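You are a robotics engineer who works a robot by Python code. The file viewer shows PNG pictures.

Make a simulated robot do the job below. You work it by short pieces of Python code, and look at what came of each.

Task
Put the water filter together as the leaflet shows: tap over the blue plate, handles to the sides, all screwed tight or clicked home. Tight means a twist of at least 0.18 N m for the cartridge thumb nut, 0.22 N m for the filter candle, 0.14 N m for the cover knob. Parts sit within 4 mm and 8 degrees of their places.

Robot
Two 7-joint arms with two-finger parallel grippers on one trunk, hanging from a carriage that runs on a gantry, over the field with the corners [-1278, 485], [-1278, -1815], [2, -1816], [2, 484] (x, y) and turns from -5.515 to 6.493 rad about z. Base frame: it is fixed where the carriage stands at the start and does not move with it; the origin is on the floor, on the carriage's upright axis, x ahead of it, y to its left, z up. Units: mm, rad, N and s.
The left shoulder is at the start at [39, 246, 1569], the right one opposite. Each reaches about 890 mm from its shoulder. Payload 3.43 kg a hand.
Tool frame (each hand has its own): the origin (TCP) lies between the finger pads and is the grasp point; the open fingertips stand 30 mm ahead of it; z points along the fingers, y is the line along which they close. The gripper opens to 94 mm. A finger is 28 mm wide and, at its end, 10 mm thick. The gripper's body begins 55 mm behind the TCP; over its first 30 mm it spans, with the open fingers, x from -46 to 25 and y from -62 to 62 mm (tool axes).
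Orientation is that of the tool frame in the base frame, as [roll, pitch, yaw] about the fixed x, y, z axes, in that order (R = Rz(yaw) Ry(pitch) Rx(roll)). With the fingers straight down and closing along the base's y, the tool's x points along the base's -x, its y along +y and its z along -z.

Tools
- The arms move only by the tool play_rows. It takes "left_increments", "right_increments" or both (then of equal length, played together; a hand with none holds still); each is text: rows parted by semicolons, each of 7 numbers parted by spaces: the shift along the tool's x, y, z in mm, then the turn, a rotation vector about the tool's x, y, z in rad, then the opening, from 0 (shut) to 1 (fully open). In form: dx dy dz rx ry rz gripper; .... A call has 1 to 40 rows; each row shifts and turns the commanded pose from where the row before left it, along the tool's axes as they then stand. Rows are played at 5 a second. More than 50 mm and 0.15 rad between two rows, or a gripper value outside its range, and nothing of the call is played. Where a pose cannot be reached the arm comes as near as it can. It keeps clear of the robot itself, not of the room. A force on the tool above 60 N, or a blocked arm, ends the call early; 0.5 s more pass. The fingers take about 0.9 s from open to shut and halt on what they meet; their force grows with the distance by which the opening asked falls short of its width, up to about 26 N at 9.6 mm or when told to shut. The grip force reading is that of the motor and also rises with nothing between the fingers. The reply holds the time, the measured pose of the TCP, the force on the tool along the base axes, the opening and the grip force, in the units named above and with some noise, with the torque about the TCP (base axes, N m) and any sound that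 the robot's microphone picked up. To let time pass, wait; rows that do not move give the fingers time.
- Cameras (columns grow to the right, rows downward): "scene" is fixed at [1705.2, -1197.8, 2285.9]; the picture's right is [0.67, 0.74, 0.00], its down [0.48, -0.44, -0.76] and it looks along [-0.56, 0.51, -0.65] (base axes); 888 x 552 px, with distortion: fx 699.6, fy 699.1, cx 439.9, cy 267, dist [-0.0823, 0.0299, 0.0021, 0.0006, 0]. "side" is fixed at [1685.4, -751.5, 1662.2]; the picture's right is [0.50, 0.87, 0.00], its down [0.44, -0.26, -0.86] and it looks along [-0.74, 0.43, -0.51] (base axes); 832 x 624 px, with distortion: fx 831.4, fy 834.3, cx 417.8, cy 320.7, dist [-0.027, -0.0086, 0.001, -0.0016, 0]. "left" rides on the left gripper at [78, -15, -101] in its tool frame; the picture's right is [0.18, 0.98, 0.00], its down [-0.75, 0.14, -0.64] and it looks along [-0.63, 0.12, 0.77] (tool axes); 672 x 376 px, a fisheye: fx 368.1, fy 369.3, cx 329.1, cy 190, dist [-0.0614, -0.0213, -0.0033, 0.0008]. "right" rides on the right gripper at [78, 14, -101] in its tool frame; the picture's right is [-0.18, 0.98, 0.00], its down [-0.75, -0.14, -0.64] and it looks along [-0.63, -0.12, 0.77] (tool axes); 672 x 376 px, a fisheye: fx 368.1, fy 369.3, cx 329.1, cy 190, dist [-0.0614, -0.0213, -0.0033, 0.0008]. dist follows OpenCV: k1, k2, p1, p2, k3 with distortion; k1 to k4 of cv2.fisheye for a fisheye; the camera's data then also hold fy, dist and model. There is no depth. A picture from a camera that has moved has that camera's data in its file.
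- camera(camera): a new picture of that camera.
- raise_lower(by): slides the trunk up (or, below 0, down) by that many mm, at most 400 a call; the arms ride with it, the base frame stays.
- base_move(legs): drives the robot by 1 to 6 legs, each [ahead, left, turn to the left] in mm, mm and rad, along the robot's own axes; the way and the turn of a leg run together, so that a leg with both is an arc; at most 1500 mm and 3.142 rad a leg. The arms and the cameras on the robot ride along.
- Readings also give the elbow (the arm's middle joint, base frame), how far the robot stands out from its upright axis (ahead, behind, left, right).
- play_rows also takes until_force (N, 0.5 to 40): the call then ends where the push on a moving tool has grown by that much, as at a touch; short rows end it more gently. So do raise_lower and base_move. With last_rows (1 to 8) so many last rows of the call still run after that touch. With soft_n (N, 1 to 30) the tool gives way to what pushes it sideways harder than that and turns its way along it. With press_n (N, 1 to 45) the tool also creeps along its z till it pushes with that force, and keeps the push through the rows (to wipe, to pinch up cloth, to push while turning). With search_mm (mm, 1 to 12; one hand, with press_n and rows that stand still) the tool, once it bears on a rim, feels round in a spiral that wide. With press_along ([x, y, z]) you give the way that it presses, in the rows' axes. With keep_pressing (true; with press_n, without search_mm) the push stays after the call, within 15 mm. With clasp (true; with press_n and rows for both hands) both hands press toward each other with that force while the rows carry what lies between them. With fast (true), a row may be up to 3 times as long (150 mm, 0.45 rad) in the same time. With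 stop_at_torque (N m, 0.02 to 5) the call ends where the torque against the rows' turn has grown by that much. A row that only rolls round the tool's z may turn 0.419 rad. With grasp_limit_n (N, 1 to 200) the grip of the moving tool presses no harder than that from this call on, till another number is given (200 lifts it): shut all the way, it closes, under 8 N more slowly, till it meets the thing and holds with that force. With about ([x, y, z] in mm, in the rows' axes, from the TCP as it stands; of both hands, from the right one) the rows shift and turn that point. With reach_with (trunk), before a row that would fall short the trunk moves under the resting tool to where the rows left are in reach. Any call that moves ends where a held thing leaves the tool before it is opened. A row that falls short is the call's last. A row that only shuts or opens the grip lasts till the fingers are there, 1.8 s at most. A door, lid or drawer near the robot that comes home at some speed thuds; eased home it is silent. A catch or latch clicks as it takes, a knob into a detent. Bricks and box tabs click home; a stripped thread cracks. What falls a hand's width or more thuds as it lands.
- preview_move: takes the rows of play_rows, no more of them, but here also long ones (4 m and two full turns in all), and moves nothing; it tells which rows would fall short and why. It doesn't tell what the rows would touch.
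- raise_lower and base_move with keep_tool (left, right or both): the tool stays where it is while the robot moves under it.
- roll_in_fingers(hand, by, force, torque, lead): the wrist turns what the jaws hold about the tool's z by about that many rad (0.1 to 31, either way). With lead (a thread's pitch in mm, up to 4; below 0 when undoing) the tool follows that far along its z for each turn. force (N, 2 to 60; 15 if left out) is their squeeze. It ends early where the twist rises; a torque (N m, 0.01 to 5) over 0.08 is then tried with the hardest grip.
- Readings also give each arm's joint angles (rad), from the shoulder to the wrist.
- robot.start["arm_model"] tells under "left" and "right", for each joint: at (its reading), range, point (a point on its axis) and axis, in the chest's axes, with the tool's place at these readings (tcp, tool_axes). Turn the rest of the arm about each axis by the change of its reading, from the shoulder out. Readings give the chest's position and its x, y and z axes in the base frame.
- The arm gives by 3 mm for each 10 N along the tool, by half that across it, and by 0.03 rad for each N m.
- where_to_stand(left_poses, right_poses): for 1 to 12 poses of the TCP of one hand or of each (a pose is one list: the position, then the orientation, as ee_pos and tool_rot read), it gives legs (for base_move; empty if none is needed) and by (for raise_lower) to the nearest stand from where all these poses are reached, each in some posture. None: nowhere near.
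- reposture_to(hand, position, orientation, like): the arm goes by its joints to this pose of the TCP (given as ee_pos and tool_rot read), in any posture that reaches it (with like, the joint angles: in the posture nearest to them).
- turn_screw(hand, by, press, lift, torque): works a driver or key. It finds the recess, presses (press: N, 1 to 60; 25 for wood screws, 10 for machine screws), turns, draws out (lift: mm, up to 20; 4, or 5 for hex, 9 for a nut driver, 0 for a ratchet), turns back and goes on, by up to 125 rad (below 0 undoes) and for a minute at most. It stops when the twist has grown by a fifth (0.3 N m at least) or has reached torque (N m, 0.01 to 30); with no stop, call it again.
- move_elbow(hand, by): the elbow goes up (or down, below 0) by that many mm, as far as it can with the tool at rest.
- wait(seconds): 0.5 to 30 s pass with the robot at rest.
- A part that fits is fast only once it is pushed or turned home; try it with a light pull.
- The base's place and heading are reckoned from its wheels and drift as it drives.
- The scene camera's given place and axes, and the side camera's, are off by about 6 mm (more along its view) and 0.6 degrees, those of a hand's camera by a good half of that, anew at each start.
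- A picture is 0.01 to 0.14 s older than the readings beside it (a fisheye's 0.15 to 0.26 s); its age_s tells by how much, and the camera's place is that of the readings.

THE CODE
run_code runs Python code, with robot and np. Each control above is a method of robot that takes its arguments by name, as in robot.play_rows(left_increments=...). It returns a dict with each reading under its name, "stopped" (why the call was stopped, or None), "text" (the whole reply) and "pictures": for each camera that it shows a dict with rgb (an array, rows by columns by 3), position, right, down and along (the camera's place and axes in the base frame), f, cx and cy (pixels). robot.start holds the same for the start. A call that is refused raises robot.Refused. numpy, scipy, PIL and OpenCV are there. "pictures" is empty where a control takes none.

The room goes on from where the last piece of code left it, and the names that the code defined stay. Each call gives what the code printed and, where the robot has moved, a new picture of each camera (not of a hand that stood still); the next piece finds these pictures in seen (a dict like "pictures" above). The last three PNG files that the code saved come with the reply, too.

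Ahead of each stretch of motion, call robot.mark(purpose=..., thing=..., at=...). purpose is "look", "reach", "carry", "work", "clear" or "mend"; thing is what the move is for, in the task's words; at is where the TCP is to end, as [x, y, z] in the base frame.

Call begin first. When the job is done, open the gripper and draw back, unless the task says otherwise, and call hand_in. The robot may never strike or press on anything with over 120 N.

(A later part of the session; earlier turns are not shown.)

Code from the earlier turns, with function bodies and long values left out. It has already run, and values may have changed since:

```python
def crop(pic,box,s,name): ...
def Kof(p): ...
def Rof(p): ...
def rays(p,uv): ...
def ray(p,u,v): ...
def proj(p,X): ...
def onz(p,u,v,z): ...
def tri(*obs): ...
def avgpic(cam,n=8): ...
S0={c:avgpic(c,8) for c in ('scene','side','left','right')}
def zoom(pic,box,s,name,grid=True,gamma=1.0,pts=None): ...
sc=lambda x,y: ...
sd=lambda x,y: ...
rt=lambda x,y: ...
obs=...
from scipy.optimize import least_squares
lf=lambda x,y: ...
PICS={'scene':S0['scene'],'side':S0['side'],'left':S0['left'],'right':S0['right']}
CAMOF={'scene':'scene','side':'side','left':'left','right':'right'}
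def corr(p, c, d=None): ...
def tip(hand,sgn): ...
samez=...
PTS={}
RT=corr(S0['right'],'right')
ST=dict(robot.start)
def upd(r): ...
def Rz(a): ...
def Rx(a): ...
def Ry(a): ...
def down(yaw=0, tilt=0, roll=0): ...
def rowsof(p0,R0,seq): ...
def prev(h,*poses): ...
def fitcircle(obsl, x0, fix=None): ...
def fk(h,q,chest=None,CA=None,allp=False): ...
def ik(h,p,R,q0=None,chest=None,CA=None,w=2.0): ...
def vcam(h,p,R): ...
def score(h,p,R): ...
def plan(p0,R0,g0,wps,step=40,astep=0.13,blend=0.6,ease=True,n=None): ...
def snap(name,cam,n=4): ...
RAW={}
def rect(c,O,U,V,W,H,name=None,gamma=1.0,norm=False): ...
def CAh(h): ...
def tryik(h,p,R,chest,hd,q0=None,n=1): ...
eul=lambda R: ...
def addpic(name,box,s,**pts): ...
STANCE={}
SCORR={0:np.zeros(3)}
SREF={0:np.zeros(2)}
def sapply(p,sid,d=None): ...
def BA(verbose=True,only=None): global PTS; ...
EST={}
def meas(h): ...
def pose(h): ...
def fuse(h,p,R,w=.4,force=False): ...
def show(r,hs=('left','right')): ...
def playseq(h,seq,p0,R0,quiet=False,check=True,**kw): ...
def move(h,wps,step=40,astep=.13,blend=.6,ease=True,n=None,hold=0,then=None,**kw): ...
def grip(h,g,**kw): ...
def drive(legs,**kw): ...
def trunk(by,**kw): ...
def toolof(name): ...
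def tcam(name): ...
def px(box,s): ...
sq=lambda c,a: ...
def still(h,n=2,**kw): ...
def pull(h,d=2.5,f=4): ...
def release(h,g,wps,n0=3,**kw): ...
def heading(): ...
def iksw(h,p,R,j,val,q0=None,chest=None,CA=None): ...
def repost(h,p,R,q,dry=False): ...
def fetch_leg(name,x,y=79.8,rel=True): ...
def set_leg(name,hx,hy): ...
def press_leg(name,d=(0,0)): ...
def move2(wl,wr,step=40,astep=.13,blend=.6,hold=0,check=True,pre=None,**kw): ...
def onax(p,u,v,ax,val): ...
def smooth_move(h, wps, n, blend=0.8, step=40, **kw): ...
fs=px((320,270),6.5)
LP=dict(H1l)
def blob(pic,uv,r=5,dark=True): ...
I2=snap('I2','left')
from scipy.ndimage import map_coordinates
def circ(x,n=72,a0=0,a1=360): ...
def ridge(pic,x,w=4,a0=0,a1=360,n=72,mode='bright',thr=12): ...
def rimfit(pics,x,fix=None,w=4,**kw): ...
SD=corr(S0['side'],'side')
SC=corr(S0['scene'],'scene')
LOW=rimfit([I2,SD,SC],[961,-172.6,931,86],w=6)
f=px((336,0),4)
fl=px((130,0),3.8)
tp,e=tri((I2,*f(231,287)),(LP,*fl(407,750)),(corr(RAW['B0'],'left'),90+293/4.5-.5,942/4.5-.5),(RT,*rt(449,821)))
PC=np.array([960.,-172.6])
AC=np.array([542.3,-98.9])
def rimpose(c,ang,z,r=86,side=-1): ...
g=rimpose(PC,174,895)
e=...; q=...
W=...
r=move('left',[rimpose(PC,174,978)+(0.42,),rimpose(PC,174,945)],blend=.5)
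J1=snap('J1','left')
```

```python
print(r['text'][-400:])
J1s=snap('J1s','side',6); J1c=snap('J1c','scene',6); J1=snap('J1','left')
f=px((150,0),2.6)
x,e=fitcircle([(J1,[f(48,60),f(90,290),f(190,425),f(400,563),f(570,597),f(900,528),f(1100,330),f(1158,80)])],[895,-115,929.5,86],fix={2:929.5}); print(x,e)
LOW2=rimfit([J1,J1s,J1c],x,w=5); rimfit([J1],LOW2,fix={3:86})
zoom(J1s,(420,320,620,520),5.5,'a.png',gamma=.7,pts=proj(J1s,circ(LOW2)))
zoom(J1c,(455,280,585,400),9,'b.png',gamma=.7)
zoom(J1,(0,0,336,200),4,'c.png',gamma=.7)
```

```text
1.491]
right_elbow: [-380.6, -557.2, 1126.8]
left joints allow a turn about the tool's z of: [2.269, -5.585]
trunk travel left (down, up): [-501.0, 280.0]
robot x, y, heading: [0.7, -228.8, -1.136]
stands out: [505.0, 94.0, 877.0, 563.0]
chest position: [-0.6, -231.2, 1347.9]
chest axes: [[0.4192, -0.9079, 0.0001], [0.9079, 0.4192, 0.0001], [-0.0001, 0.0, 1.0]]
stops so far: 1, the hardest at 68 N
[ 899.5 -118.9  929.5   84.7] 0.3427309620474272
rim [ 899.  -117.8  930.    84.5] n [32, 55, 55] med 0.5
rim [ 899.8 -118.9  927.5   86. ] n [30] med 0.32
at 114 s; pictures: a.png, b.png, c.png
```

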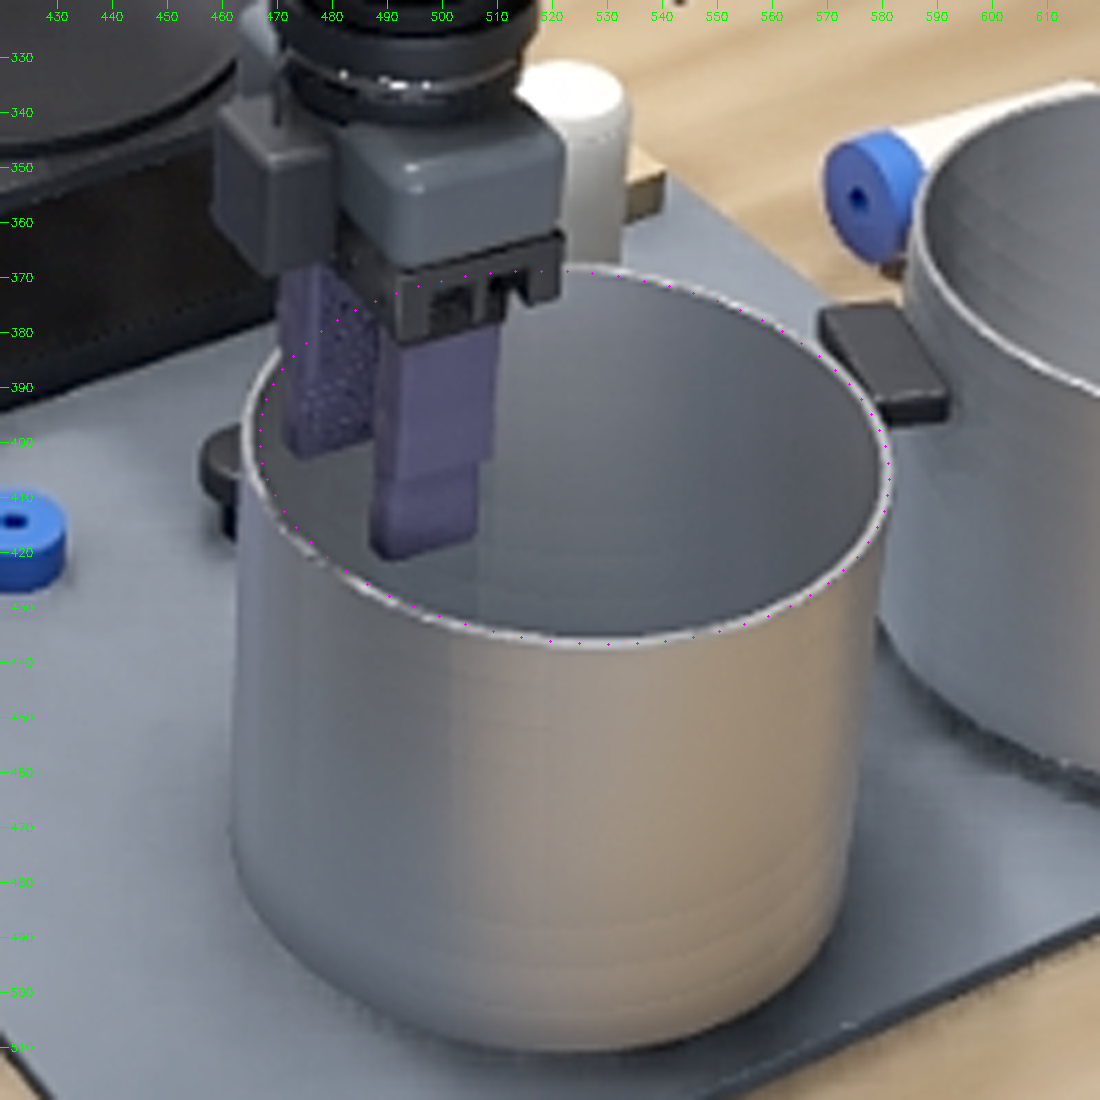

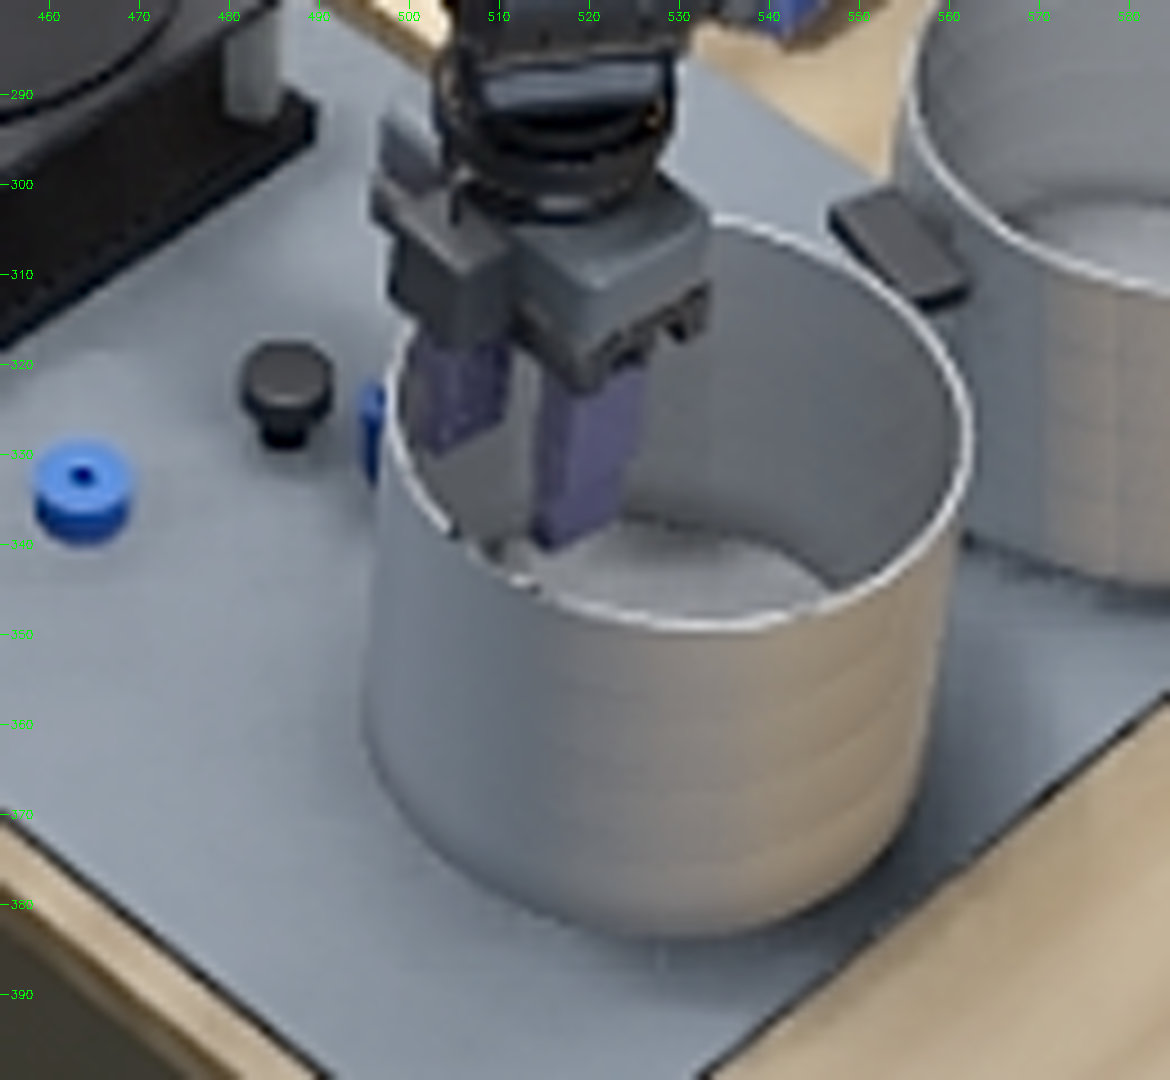

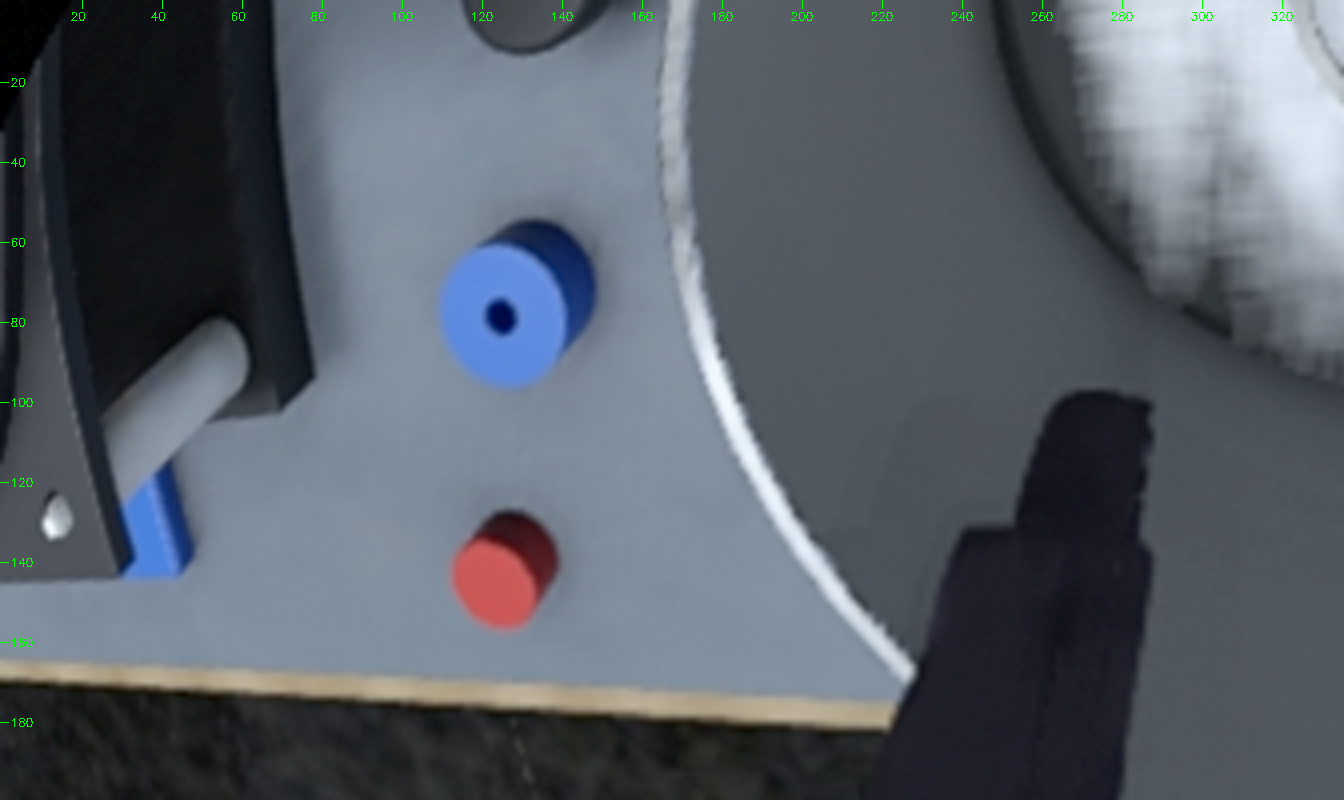

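```python
PC=np.array([899.,-118.5])
robot.mark(purpose='mend',thing='lower tank',at=list(map(float,rimpose(PC,174,895)[0])))
p,R=pose('left')
r=move('left',[(p+[0,0,32],R),rimpose(PC,174,977)],blend=.35,step=30)
J2=snap('J2','left'); J2s=snap('J2s','side'); J2c=snap('J2c','scene')
x=rimfit([J2,J2s,J2c],[*PC,929.5,86]); rimfit([J2],x,fix={3:86})
zoom(J2,(150,0,672,280),2.6,'a.png',gamma=.7,pts=proj(J2,circ([*PC,929.5,86])))
```

```text
t 115.9 stopped: None
  left [813.7, -109.5, 976.3] ytr [-96.1   0.1  -0. ] F [0.2, 0.6, 0.3] T [0.01, 0.02, -0.01] open 40.5 grip 0.0 q [0.38, 0.63, 1.42, 1.11, -0.95, -1.92, -1.06]
rim [ 897.9 -117.8  929.5   84.9] n [43, 56, 58] med 0.48
rim [ 899.3 -119.   927.2   86. ] n [42] med 0.48
at 116 s; pictures: scene, left, side, a.png
```

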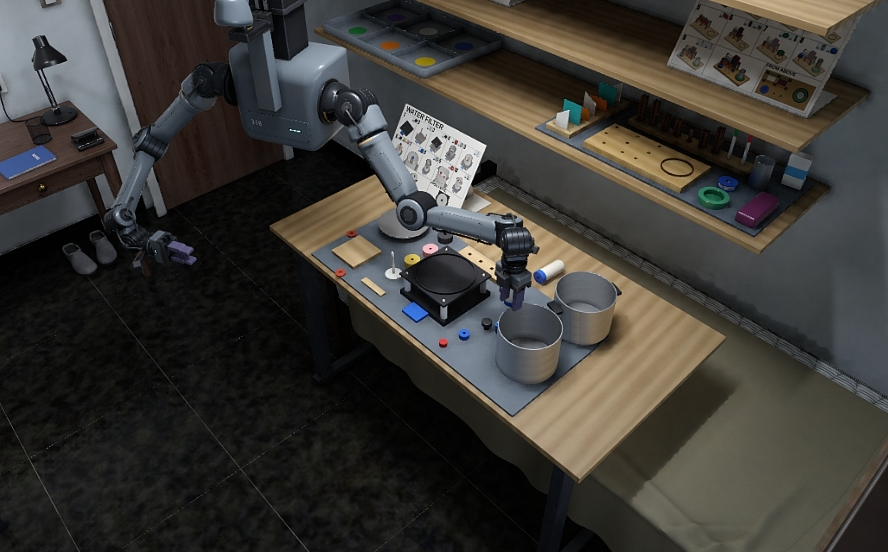

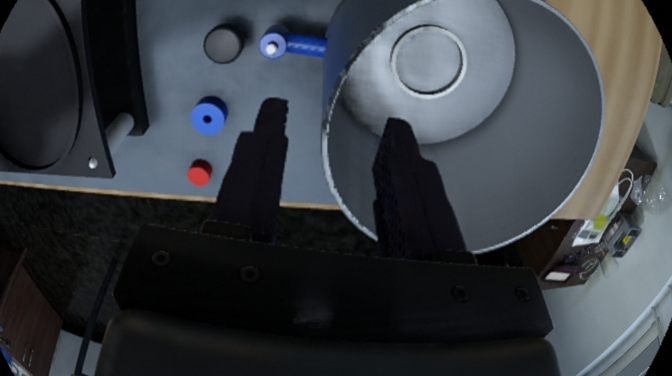

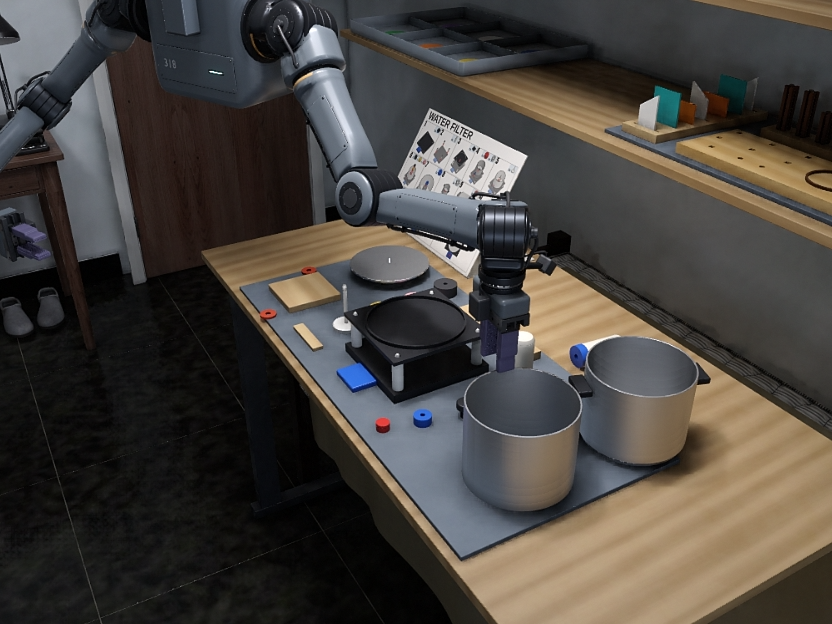

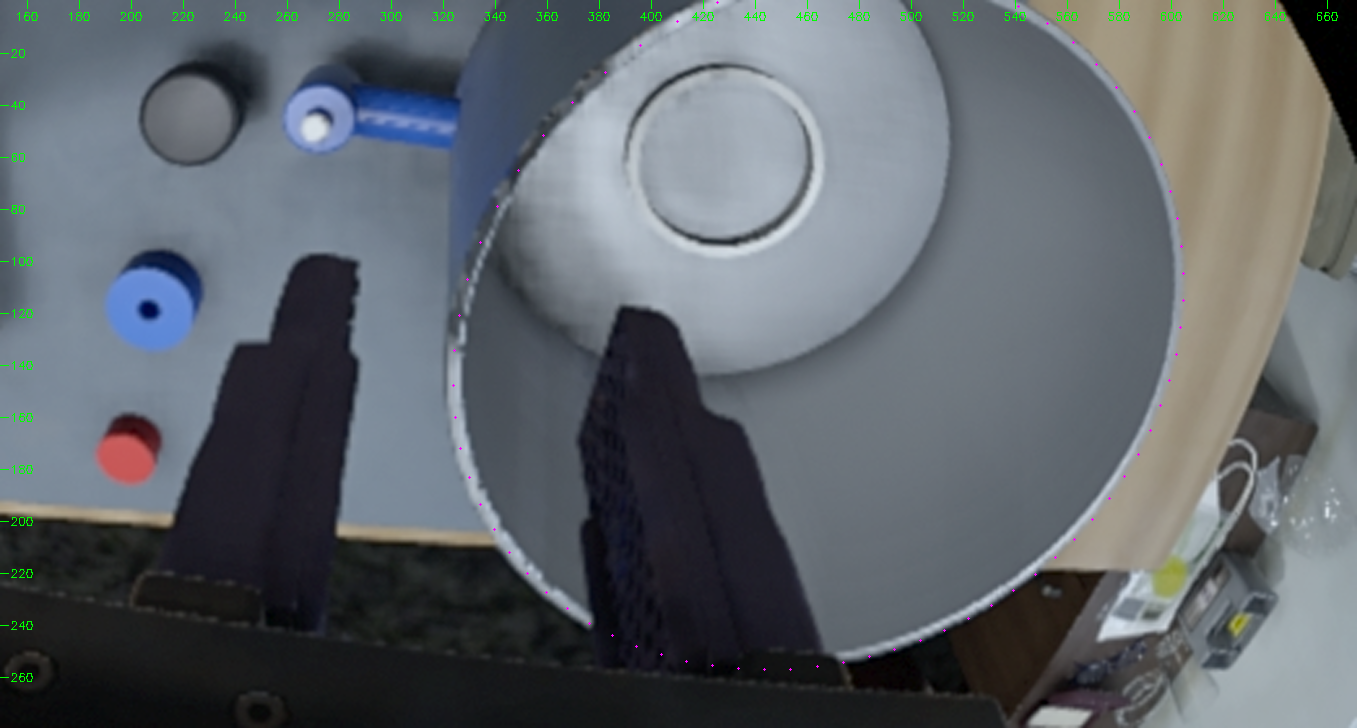

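```python
def autopts(name,spec):
    c=corr(RAW[name],CAMOF[name]); PICS[name]=RAW[name]
    for n,(X,r,dark) in spec.items():
        uv=blob(c,proj(c,X)[0],r,dark); uv=blob(c,uv,r,dark); obs.setdefault(n,{})[name]=uv
for nm,r_ in (('I1',7),('I2',7),('J1',7),('J2',7)):
    autopts(nm,dict(bluenut=(PTS['bluenut'],r_,True)))
addpic('J1',(0,0),4,red=(496,588),baseFRc=(277,407),pinFR=(53,522))
addpic('J2',(150,0),2.6,red=(127,458),knob=(187,121))
addpic('F1l',(130,0),3.8,bluenut=(339,405),red=(117,335),knob=(588,523),pinFR=(226,388),pinBR=(1052,512),tappin=(407,750),candle=(1105,780),baseBRc=(1082,333))
del obs['baseBRc']['F1l']
addpic('I2',(336,0),4,tappin=(231,287)); addpic('I1',(336,0),4,tappin=(230,302))
obs['pinFR']['side']=fs(502,543); obs['pinBR']['side']=fs(1023,383)
addpic('D1',(150,0),2.6,hFL=(364,145),hBL=(988,294),baseFLc=(300,66),baseBLc=(1054,259),blueFR=(102,487),pink=(1152,20),blk=(1312,96))
addpic('A1',(0,0),2,hFL=(746,461),baseFLc=(728,433),rodtop=(898,455))
for k in ('F1l','D1','I1'): STANCE[k]=1
for k in ('I2','J1','J2'): STANCE[k]=2
SCORR[1]=np.zeros(3);SREF[1]=np.array([0,-230.]);SCORR[2]=np.zeros(3);SREF[2]=np.array([0,-230.])
samez.append(['pinFR','pinBR'])
BA()
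```

```text
stance 1 [-1.  -1.3] 0.14
stance 2 [-1.4 -1.9] 0.25
scene [ 1.8  1.  -0.1] [-0.44, 0.38, 0.45]
side [ 1.2  5.4 -4.9] [0.15, -0.12, 0.06]
left [-1.1  1.3 -5.1] [0.12, 0.2, 0.1]
right [-0.6 -0.2  5.8] [-0.08, -0.28, 0.19]
scene rms 0.33  []
side rms 0.35  []
left rms 0.42 [ 0.3 -0.1  0.4] []
right rms 0.41 [ 0.2 -0.   0.1] []
B1 rms 0.46 [-0.6 -1.1  0.1] [('leg3', np.float64(1.4))]
B0 rms 0.52 [ 0.4  0.5 -0.2] []
I1 rms 0.14 [-0.3 -0.1  0.1] []
I2 rms 0.13 [0.  0.3 0. ] []
J1 rms 0.71 [-0.4  0.3 -0.2] []
J2 rms 0.39 [ 0.4 -0.1 -0.3] []
F1l rms 0.30 [0.1 0.1 0.2] []
D1 rms 0.24 [-0.1  0.2 -0.2] []
A1 rms 0.45 [-0.3  0.   0.1] []
hFL [ 459.6 -182.1  807. ]
hBL [459.5 -16.6 806.9]
hBR [625.4 -17.1 807. ]
hFR [ 625.7 -182.8  806.9]
yel [362. -79. 813.]
pink [362.2   0.5 813. ]
blk [339.   89.8 813. ]
bluenut [ 710.3 -182.8  804.8]
red [ 692.8 -249.8  802.6]
knob [ 730.7 -109.7  817.3]
rodtop [ 361.6 -159.2  886.6]
leg1 [467.5  80.4 878.2]
leg2 [517.5  80.5 878.3]
leg3 [566.6  80.3 878.4]
leg4 [615.9  80.2 878.2]
candle [703.4  26.  891.9]
pFL [ 107.9 -261.3  811.4]
pBL [107.6 -94.6 811.3]
pBR [280.  -98.8 815.7]
pFR [ 274.3 -261.8  812.1]
leafc [285.7 183.1 779.4]
leafb [289.4 368.3 779.4]
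leafTL [-129.   325.6 1044. ]
leafctr [201.3 202.  829.3]
baseBRc [641.8  -0.  806.8]
baseFRc [ 641.5 -198.7  807. ]
blueFR [ 576.8 -248.3  799.9]
cand2hole [696.  164.3 799.4]
rackFR [653.1  50.5 806.2]
tRn [ 521.6 -345.9 1056. ]
tRf [ 522.2 -241.2 1056.4]
tLn [ 522.9   24.6 1103.6]
tLf [ 522.7  129.7 1103.4]
baseBLc [442.8   0.5 806.8]
baseFLc [ 443.1 -199.1  806.7]
leg1s [468.1  80.7 863.5]
leg2s [519.   80.7 863.6]
leg3s [569.4  80.4 863.6]
rackBR [653.1 110.6 806.1]
leg4s [619.7  80.3 863.6]
tappin [ 835.4 -159.4  841.2]
pinFR [ 624.2 -183.   878.6]
pinBR [623.8 -17.3 878.8]
at 116 s; pictures: none, as the robot has not moved
```

```python
SD=corr(S0['side'],'side'); SC=corr(S0['scene'],'scene')
f=px((230,20),4); T=tcam('G2')
print('leg in hand',fitcircle([(T,[f(337,385),f(352,352),f(370,338),f(470,345),f(490,372)])],[0,0,42,9.5],fix={2:42,3:9.7})[0],fitcircle([(T,[f(360,690),f(420,678),f(480,684),f(525,715),f(535,770),f(490,828)])],[0,0,-15,9.5],fix={2:-15,3:9.7})[0])
J2=corr(RAW['J2'],'left'); f=px((150,0),2.6)
x=rimfit([J2],[*PC,929,85.5],fix={2:929.3}); 
tp=onz(J2,*f(314,127),841.2); ta=np.degrees(np.arctan2(tp[1]-x[1],tp[0]-x[0])); print(tp,ta,np.hypot(*(tp[:2]-x[:2])))
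print('seat ring',fitcircle([(J2,[f(632,165),f(660,230),f(725,251),f(790,228),f(818,160),f(790,92),f(725,70),f(655,97)])],[899,-118,795,30],fix={2:795}))
print('floor',fitcircle([(J2,[f(905,5),f(947,130),f(915,260),f(820,345),f(720,373),f(590,352),f(520,290)])],[899,-118,792,83],fix={3:x[3]-1.5}))
print(toolof('J2')[0],pose('left')[0])
```

```text
leg in hand [ 0.1  1.  42.   9.7] [ -2.6   1.6 -15.    9.7]
rim [ 898.4 -119.   929.3   85.9] n [42] med 0.45
[ 773.6 -105.7  841.2] 173.92450853402238 125.43829018569771
seat ring (array([ 899.6, -120.4,  795. ,   32.6]), np.float64(0.5314966876801156))
floor (array([ 898.6, -118.9,  793.7,   84.4]), np.float64(0.7605563731478894))
[ 814.6 -109.2  976.1] [ 813.6 -109.5  976.7]
at 116 s; pictures: none, as the robot has not moved
```

```python
PC=x[:2].copy(); EST['left']=((toolof('J2')[0]+pose('left')[0])/2,pose('left')[1])
robot.mark(purpose='reach',thing='lower tank',at=list(map(float,rimpose(PC,174,895,87)[0])))
r=move('left',[rimpose(PC,174,930,87),rimpose(PC,174,895,87)+(0.25,)],step=25,then=0.0)
J3=snap('J3','left')
```

```text
t 118.1 stopped: None
  left [811.2, -109.3, 892.9] ytr [-96.1   0.2  -0.1] F [1.1, 0.4, 0.0] T [0.04, -0.01, 0.02] open 6.0 grip 26.5 q [0.21, 0.65, 1.3, 0.93, -0.87, -1.62, -1.02]
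at 118 s; pictures: scene, left, side
```

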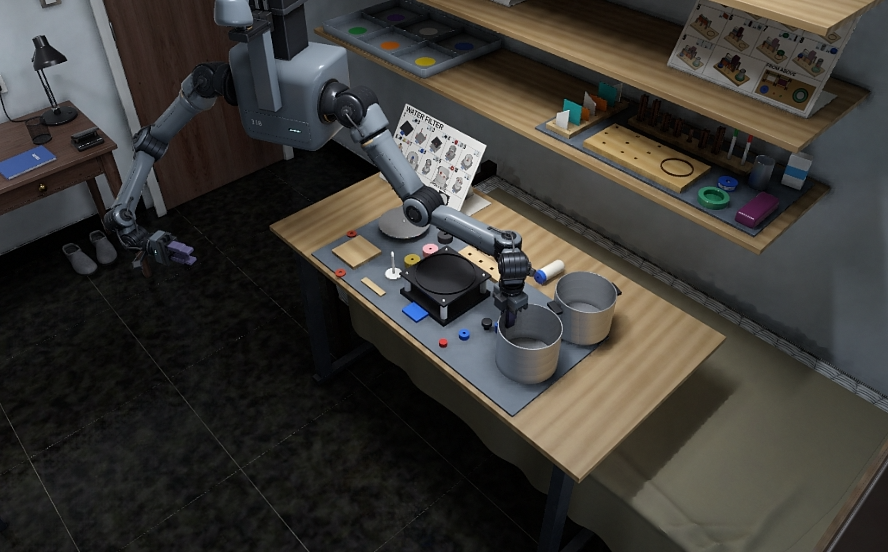

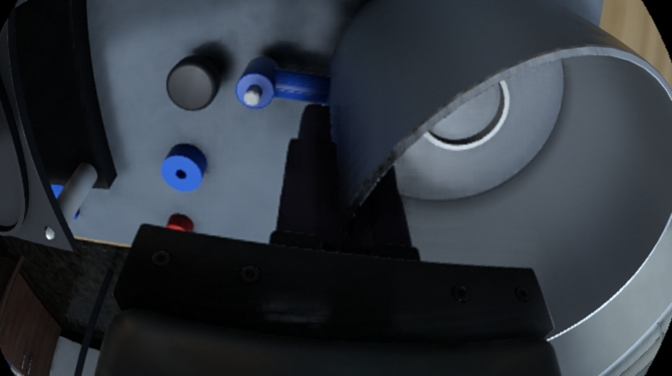

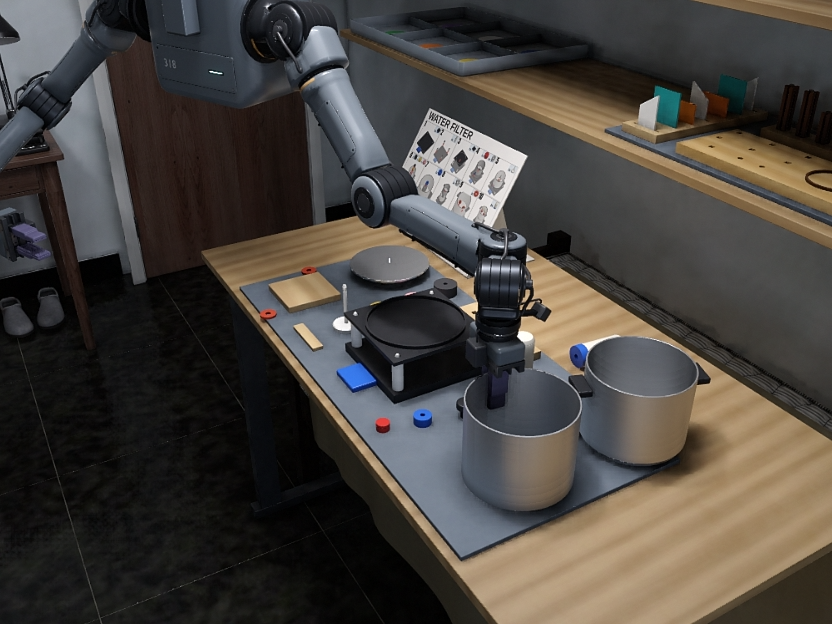

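```python
robot.mark(purpose='carry',thing='lower tank',at=[542.3,-186,985])
r=trunk(190)
J4=snap('J4','left'); J4s=snap('J4s','side'); J4c=snap('J4c','scene')
```

```text
t 121.0 stopped: None
  left [810.2, -109.8, 1083.2] ytr [-96.1   0.1  -0.1] F [-0.1, -0.6, -3.3] T [0.05, 0.29, 0.01] open 6.0 grip 25.9 q [0.21, 0.64, 1.3, 0.93, -0.86, -1.63, -1.03]
  right [-4.9, -673.7, 1139.9] ytr [114.6  -0.  -89.6] F [-0.1, -0.6, 0.4] T [-0.02, -0.01, 0.0] open 27.8 grip 0.0 q [0.32, 0.83, -0.7, 1.39, -1.05, 0.93, -1.49]
[0.1, -230.8, 1536.9]
at 121 s; pictures: scene, right, left, side
```

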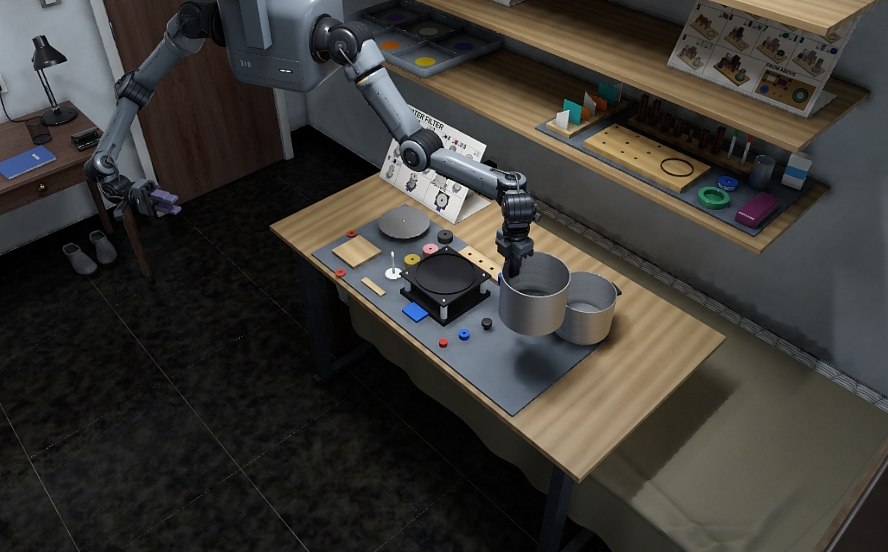

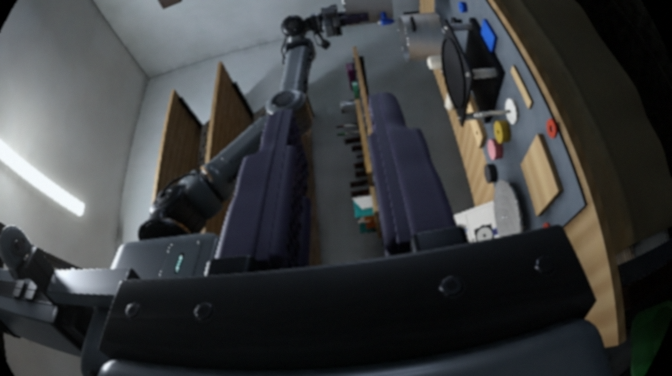

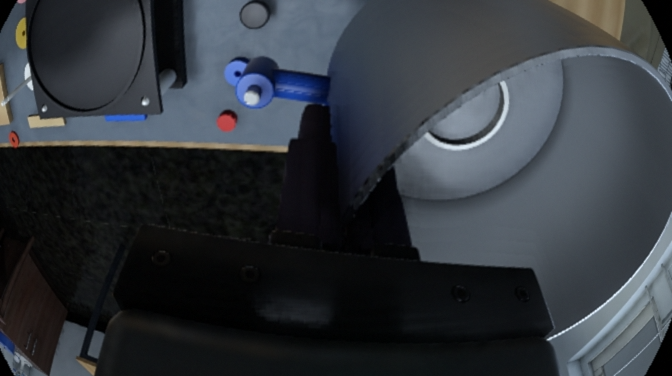

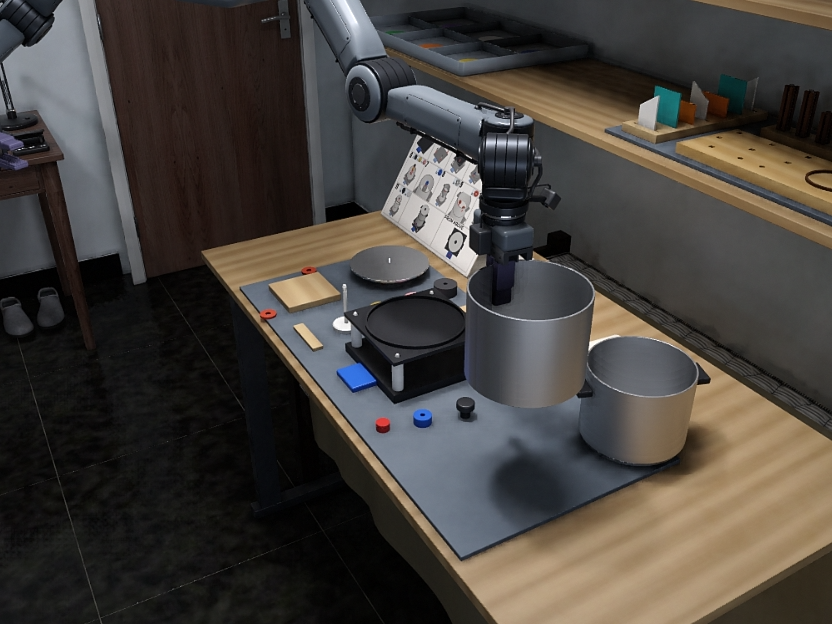

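```python
PC=np.array([897.,-119]); AC=np.array([542.5,-99.5])
W=[rimpose(PC+(AC-PC)*t,174+96*t,z,87) for t,z in((.25,1062),(.5,1040),(.75,1024),(1,1010))]+[rimpose(AC,270,1000,87)]
r=smooth_move('left',W,19,blend=.4,hold=1)
K1=snap('K1','left'); K1s=snap('K1s','side',6); K1c=snap('K1c','scene',6)
zoom(K1s,(320,220,520,410),6,'a.png',gamma=.6)
zoom(K1,(150,0,672,280),2.6,'b.png',gamma=.55)
zoom(K1c,(385,215,505,335),9,'c.png',gamma=.6)
```

```text
t 126.8 stopped: None
  left [541.6, -186.6, 1001.3] ytr [ 0.2  0.2 -0.1] F [0.0, -0.3, -3.4] T [-0.32, -0.02, 0.01] open 6.0 grip 26.1 q [-0.17, -0.19, 0.92, 1.87, 0.43, -1.62, -0.22]
at 127 s; pictures: scene, left, side, a.png, b.png, c.png
```

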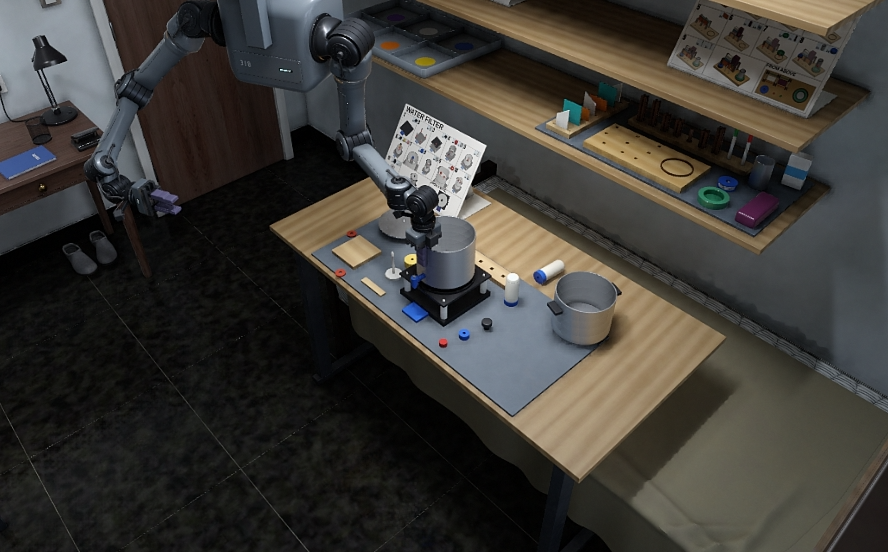

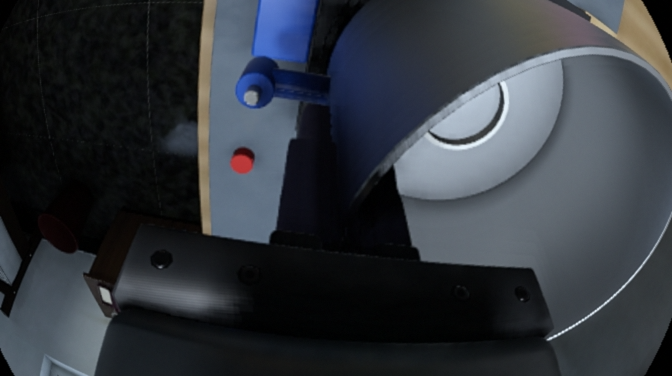

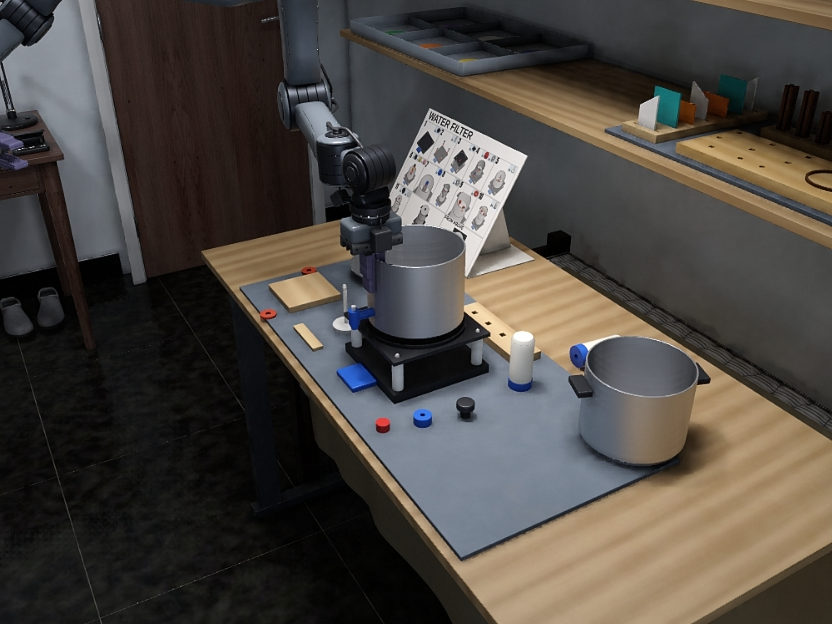

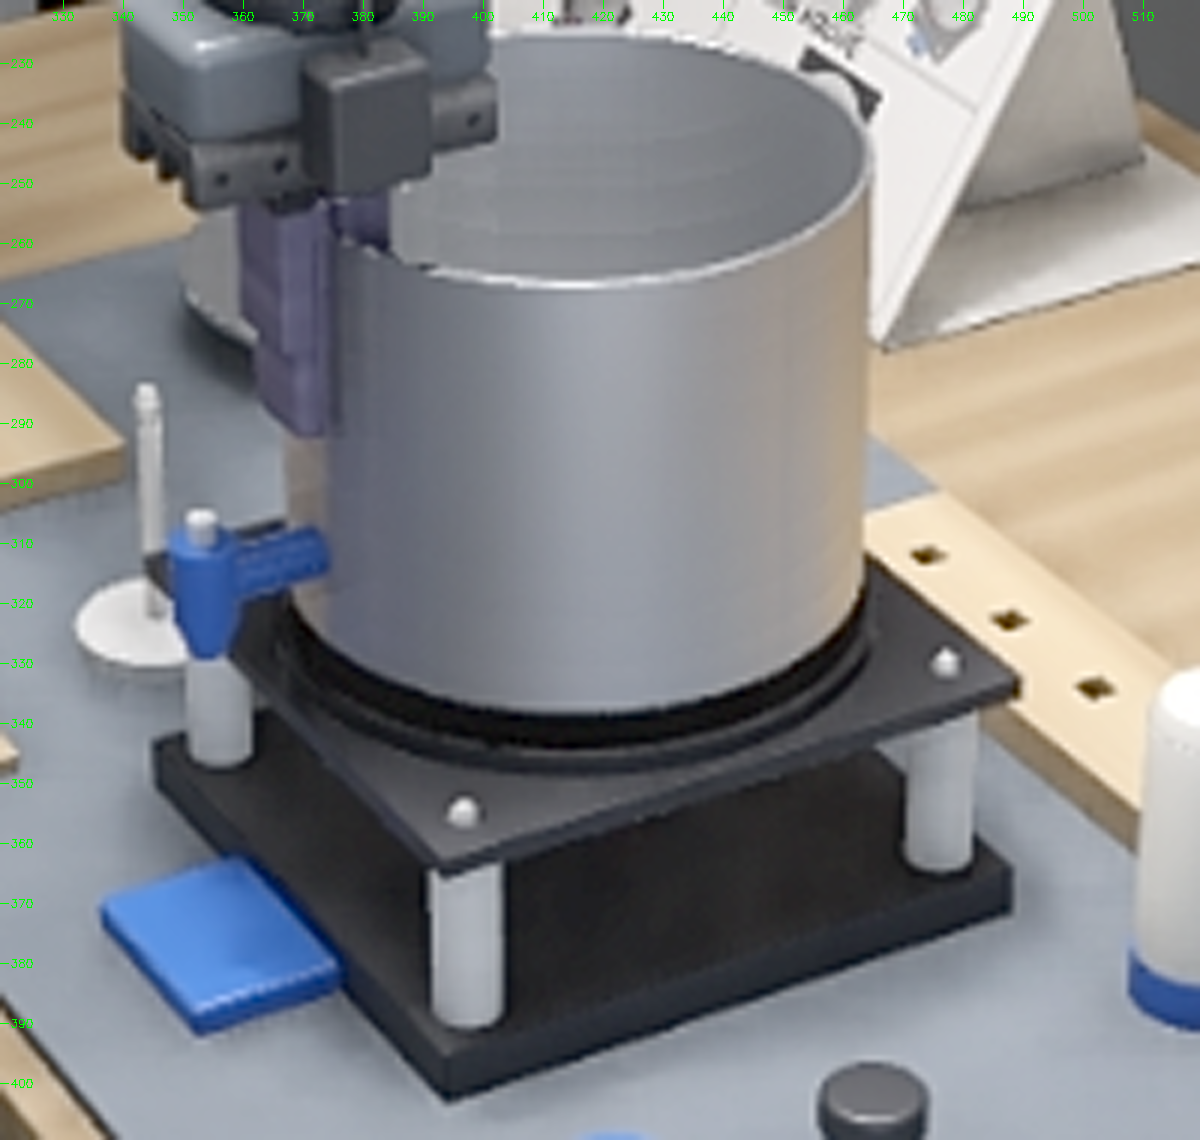

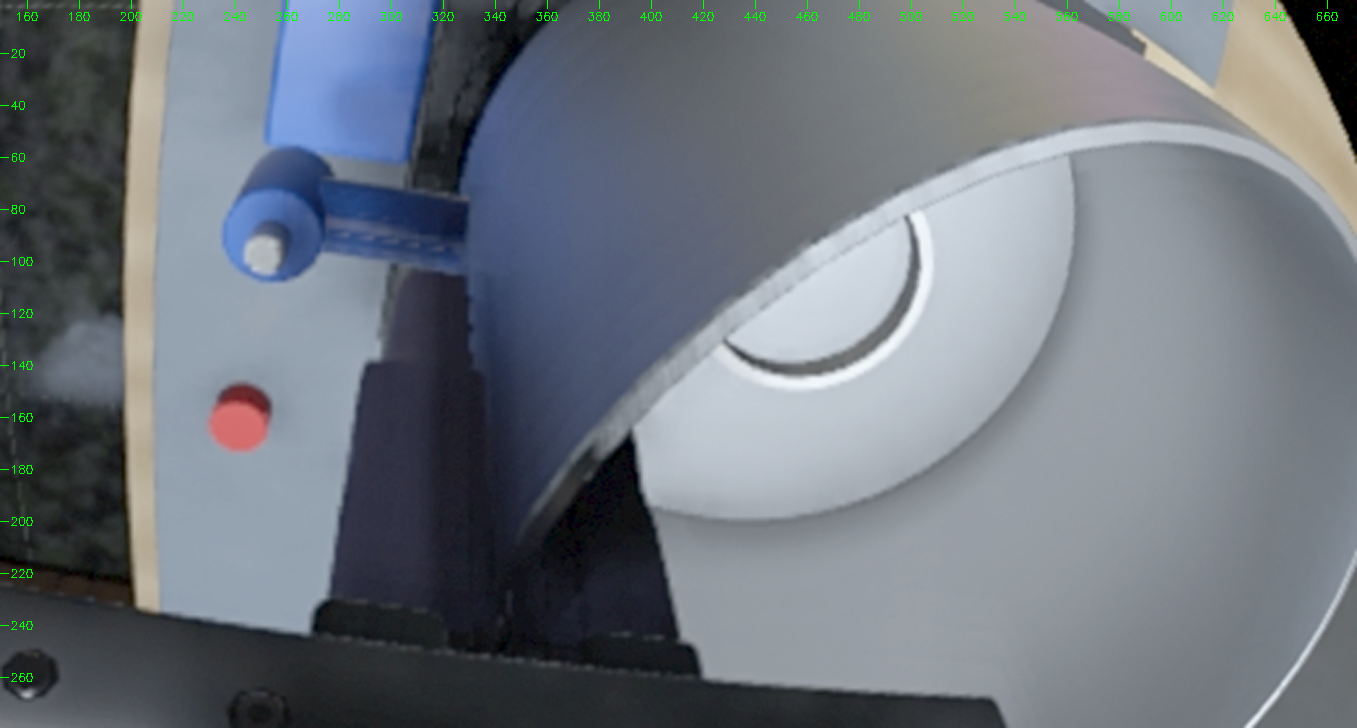

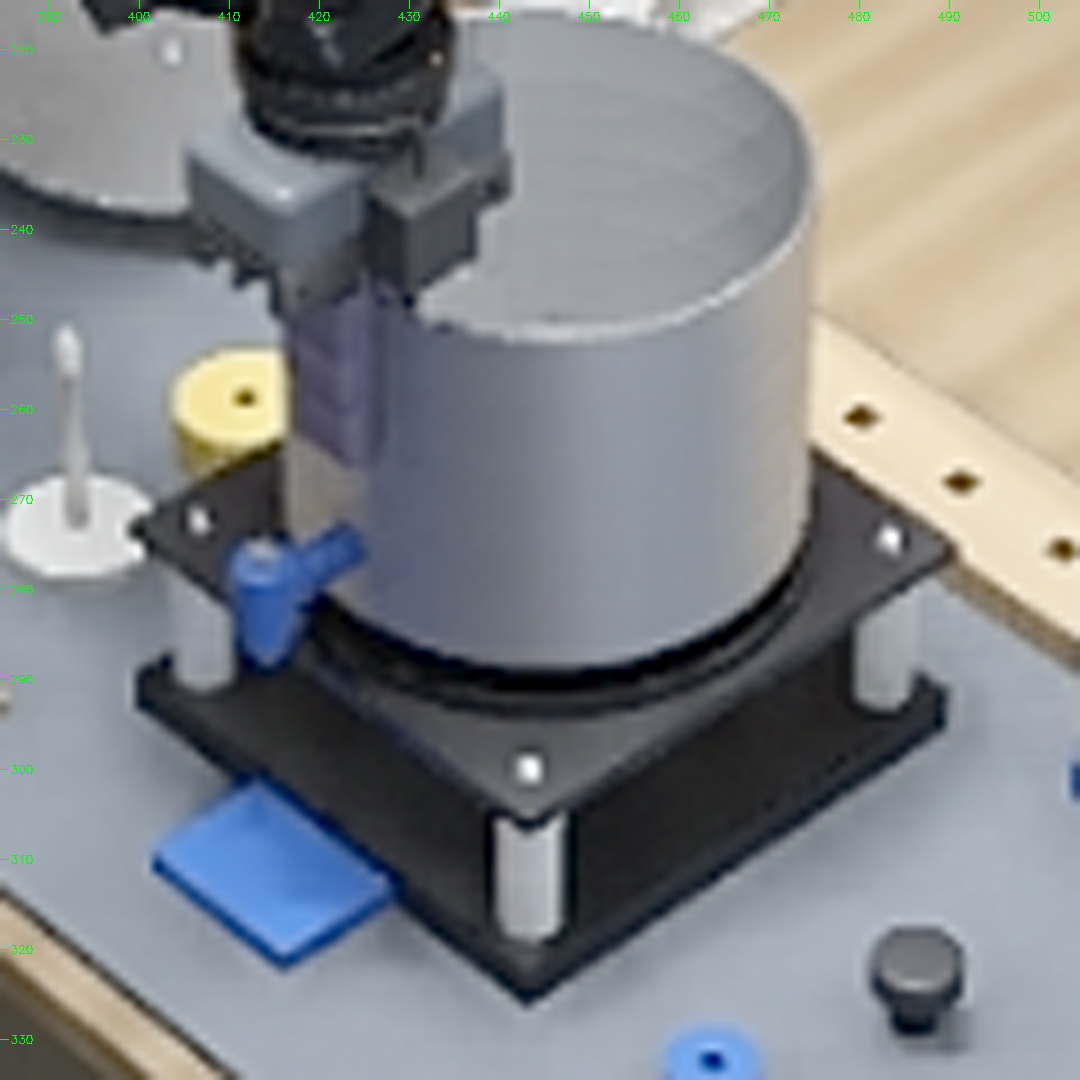

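```python
xk=rimfit([K1],[541.6,-99.5,1037,86],fix={3:86},w=8); print('true',sapply(dict(K1,position=xk[:3]),2)['position'])
rimfit([K1s,K1c],[541.6,-99.5,1037,86],fix={2:xk[2]},w=3)
fa=px((320,220),6); fb=px((385,215),9)
print('bottom',fitcircle([(K1s,[fa(292,603),fa(340,660),fa(440,700),fa(570,714),fa(700,700),fa(800,665),fa(855,610)]),(K1c,[fb(330,620),fb(420,660),fb(540,674),fb(660,655),fb(750,605),fb(800,540)])],[542,-99,894,87.5],fix={2:xk[2]-142.5}))
print('ring top',fitcircle([(K1s,[fa(283,650),fa(340,705),fa(450,745),fa(580,756),fa(720,740),fa(820,697),fa(868,640)]),(K1c,[fb(330,650),fb(420,687),fb(540,698),fb(660,680),fb(750,630),fb(805,560)])],[542,-99,883,90],fix={2:883}))
I1c=sapply(corr(RAW['I1'],'left'),1); J2t=sapply(J2,2)
H3s=corr(RAW['H3s'],'side')
print('ring inner',fitcircle([(H3s,[fs(312,330),fs(380,215),fs(480,180),fs(620,164),fs(760,178),fs(880,228),fs(940,320),fs(905,400),fs(780,470),fs(630,494),fs(480,478)])],[542,-99,883,90],fix={2:883}))
print([onz(K1s,*fa(*u),877) for u in[(463,815),(946,665)]],[onz(K1c,*fb(*u),877) for u in[(530,770),(890,541),(198,522)]])
```

```text
rim [ 541.4  -97.5 1033.4   86. ] n [22] med 0.22
true [ 539.4  -97.1 1033.4]
rim [ 543.3  -98.  1033.4   86. ] n [35, 22] med 0.27
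bottom (array([536.5, -97.7, 890.9,  91.1]), np.float64(2.015117824162399))
ring top (array([538.2, -99.6, 883. ,  95.4]), np.float64(1.9539967180495754))
ring inner (array([ 542.2, -100. ,  883. ,   91.3]), np.float64(1.365796067901514))
[array([ 625.9, -184.7,  877. ]), array([626.3, -18.3, 877. ])] [array([ 625. , -183.7,  877. ]), array([625.7, -18. , 877. ]), array([ 459.1, -182.8,  877. ])]
at 127 s; pictures: none, as the robot has not moved
```

```python
p,R=pose('left')
robot.mark(purpose='carry',thing='lower tank',at=[543,-187.3,982])
r=move('left',[(p+[1.3,-.8,-8],down()),(p+[1.3,-.8,-23],down())],step=4,until_force=6)
K2s=snap('K2s','side',6); zoom(K2s,(320,220,520,410),6,'a.png',gamma=.6)
```

```text
t 128.6 stopped: stopped in row 7 (left hand): the force on the tool changed by as much as was asked; the commanded pose now lies on the row's line, as far along as the tool got
  left [545.1, -187.2, 987.7] ytr [0.1 0.2 0.1] F [0.0, 0.4, -1.8] T [-0.2, -0.04, 0.03] open 6.0 grip 25.5 q [-0.15, -0.19, 0.93, 1.83, 0.42, -1.59, -0.22]
at 129 s; pictures: scene, left, side, a.png
```

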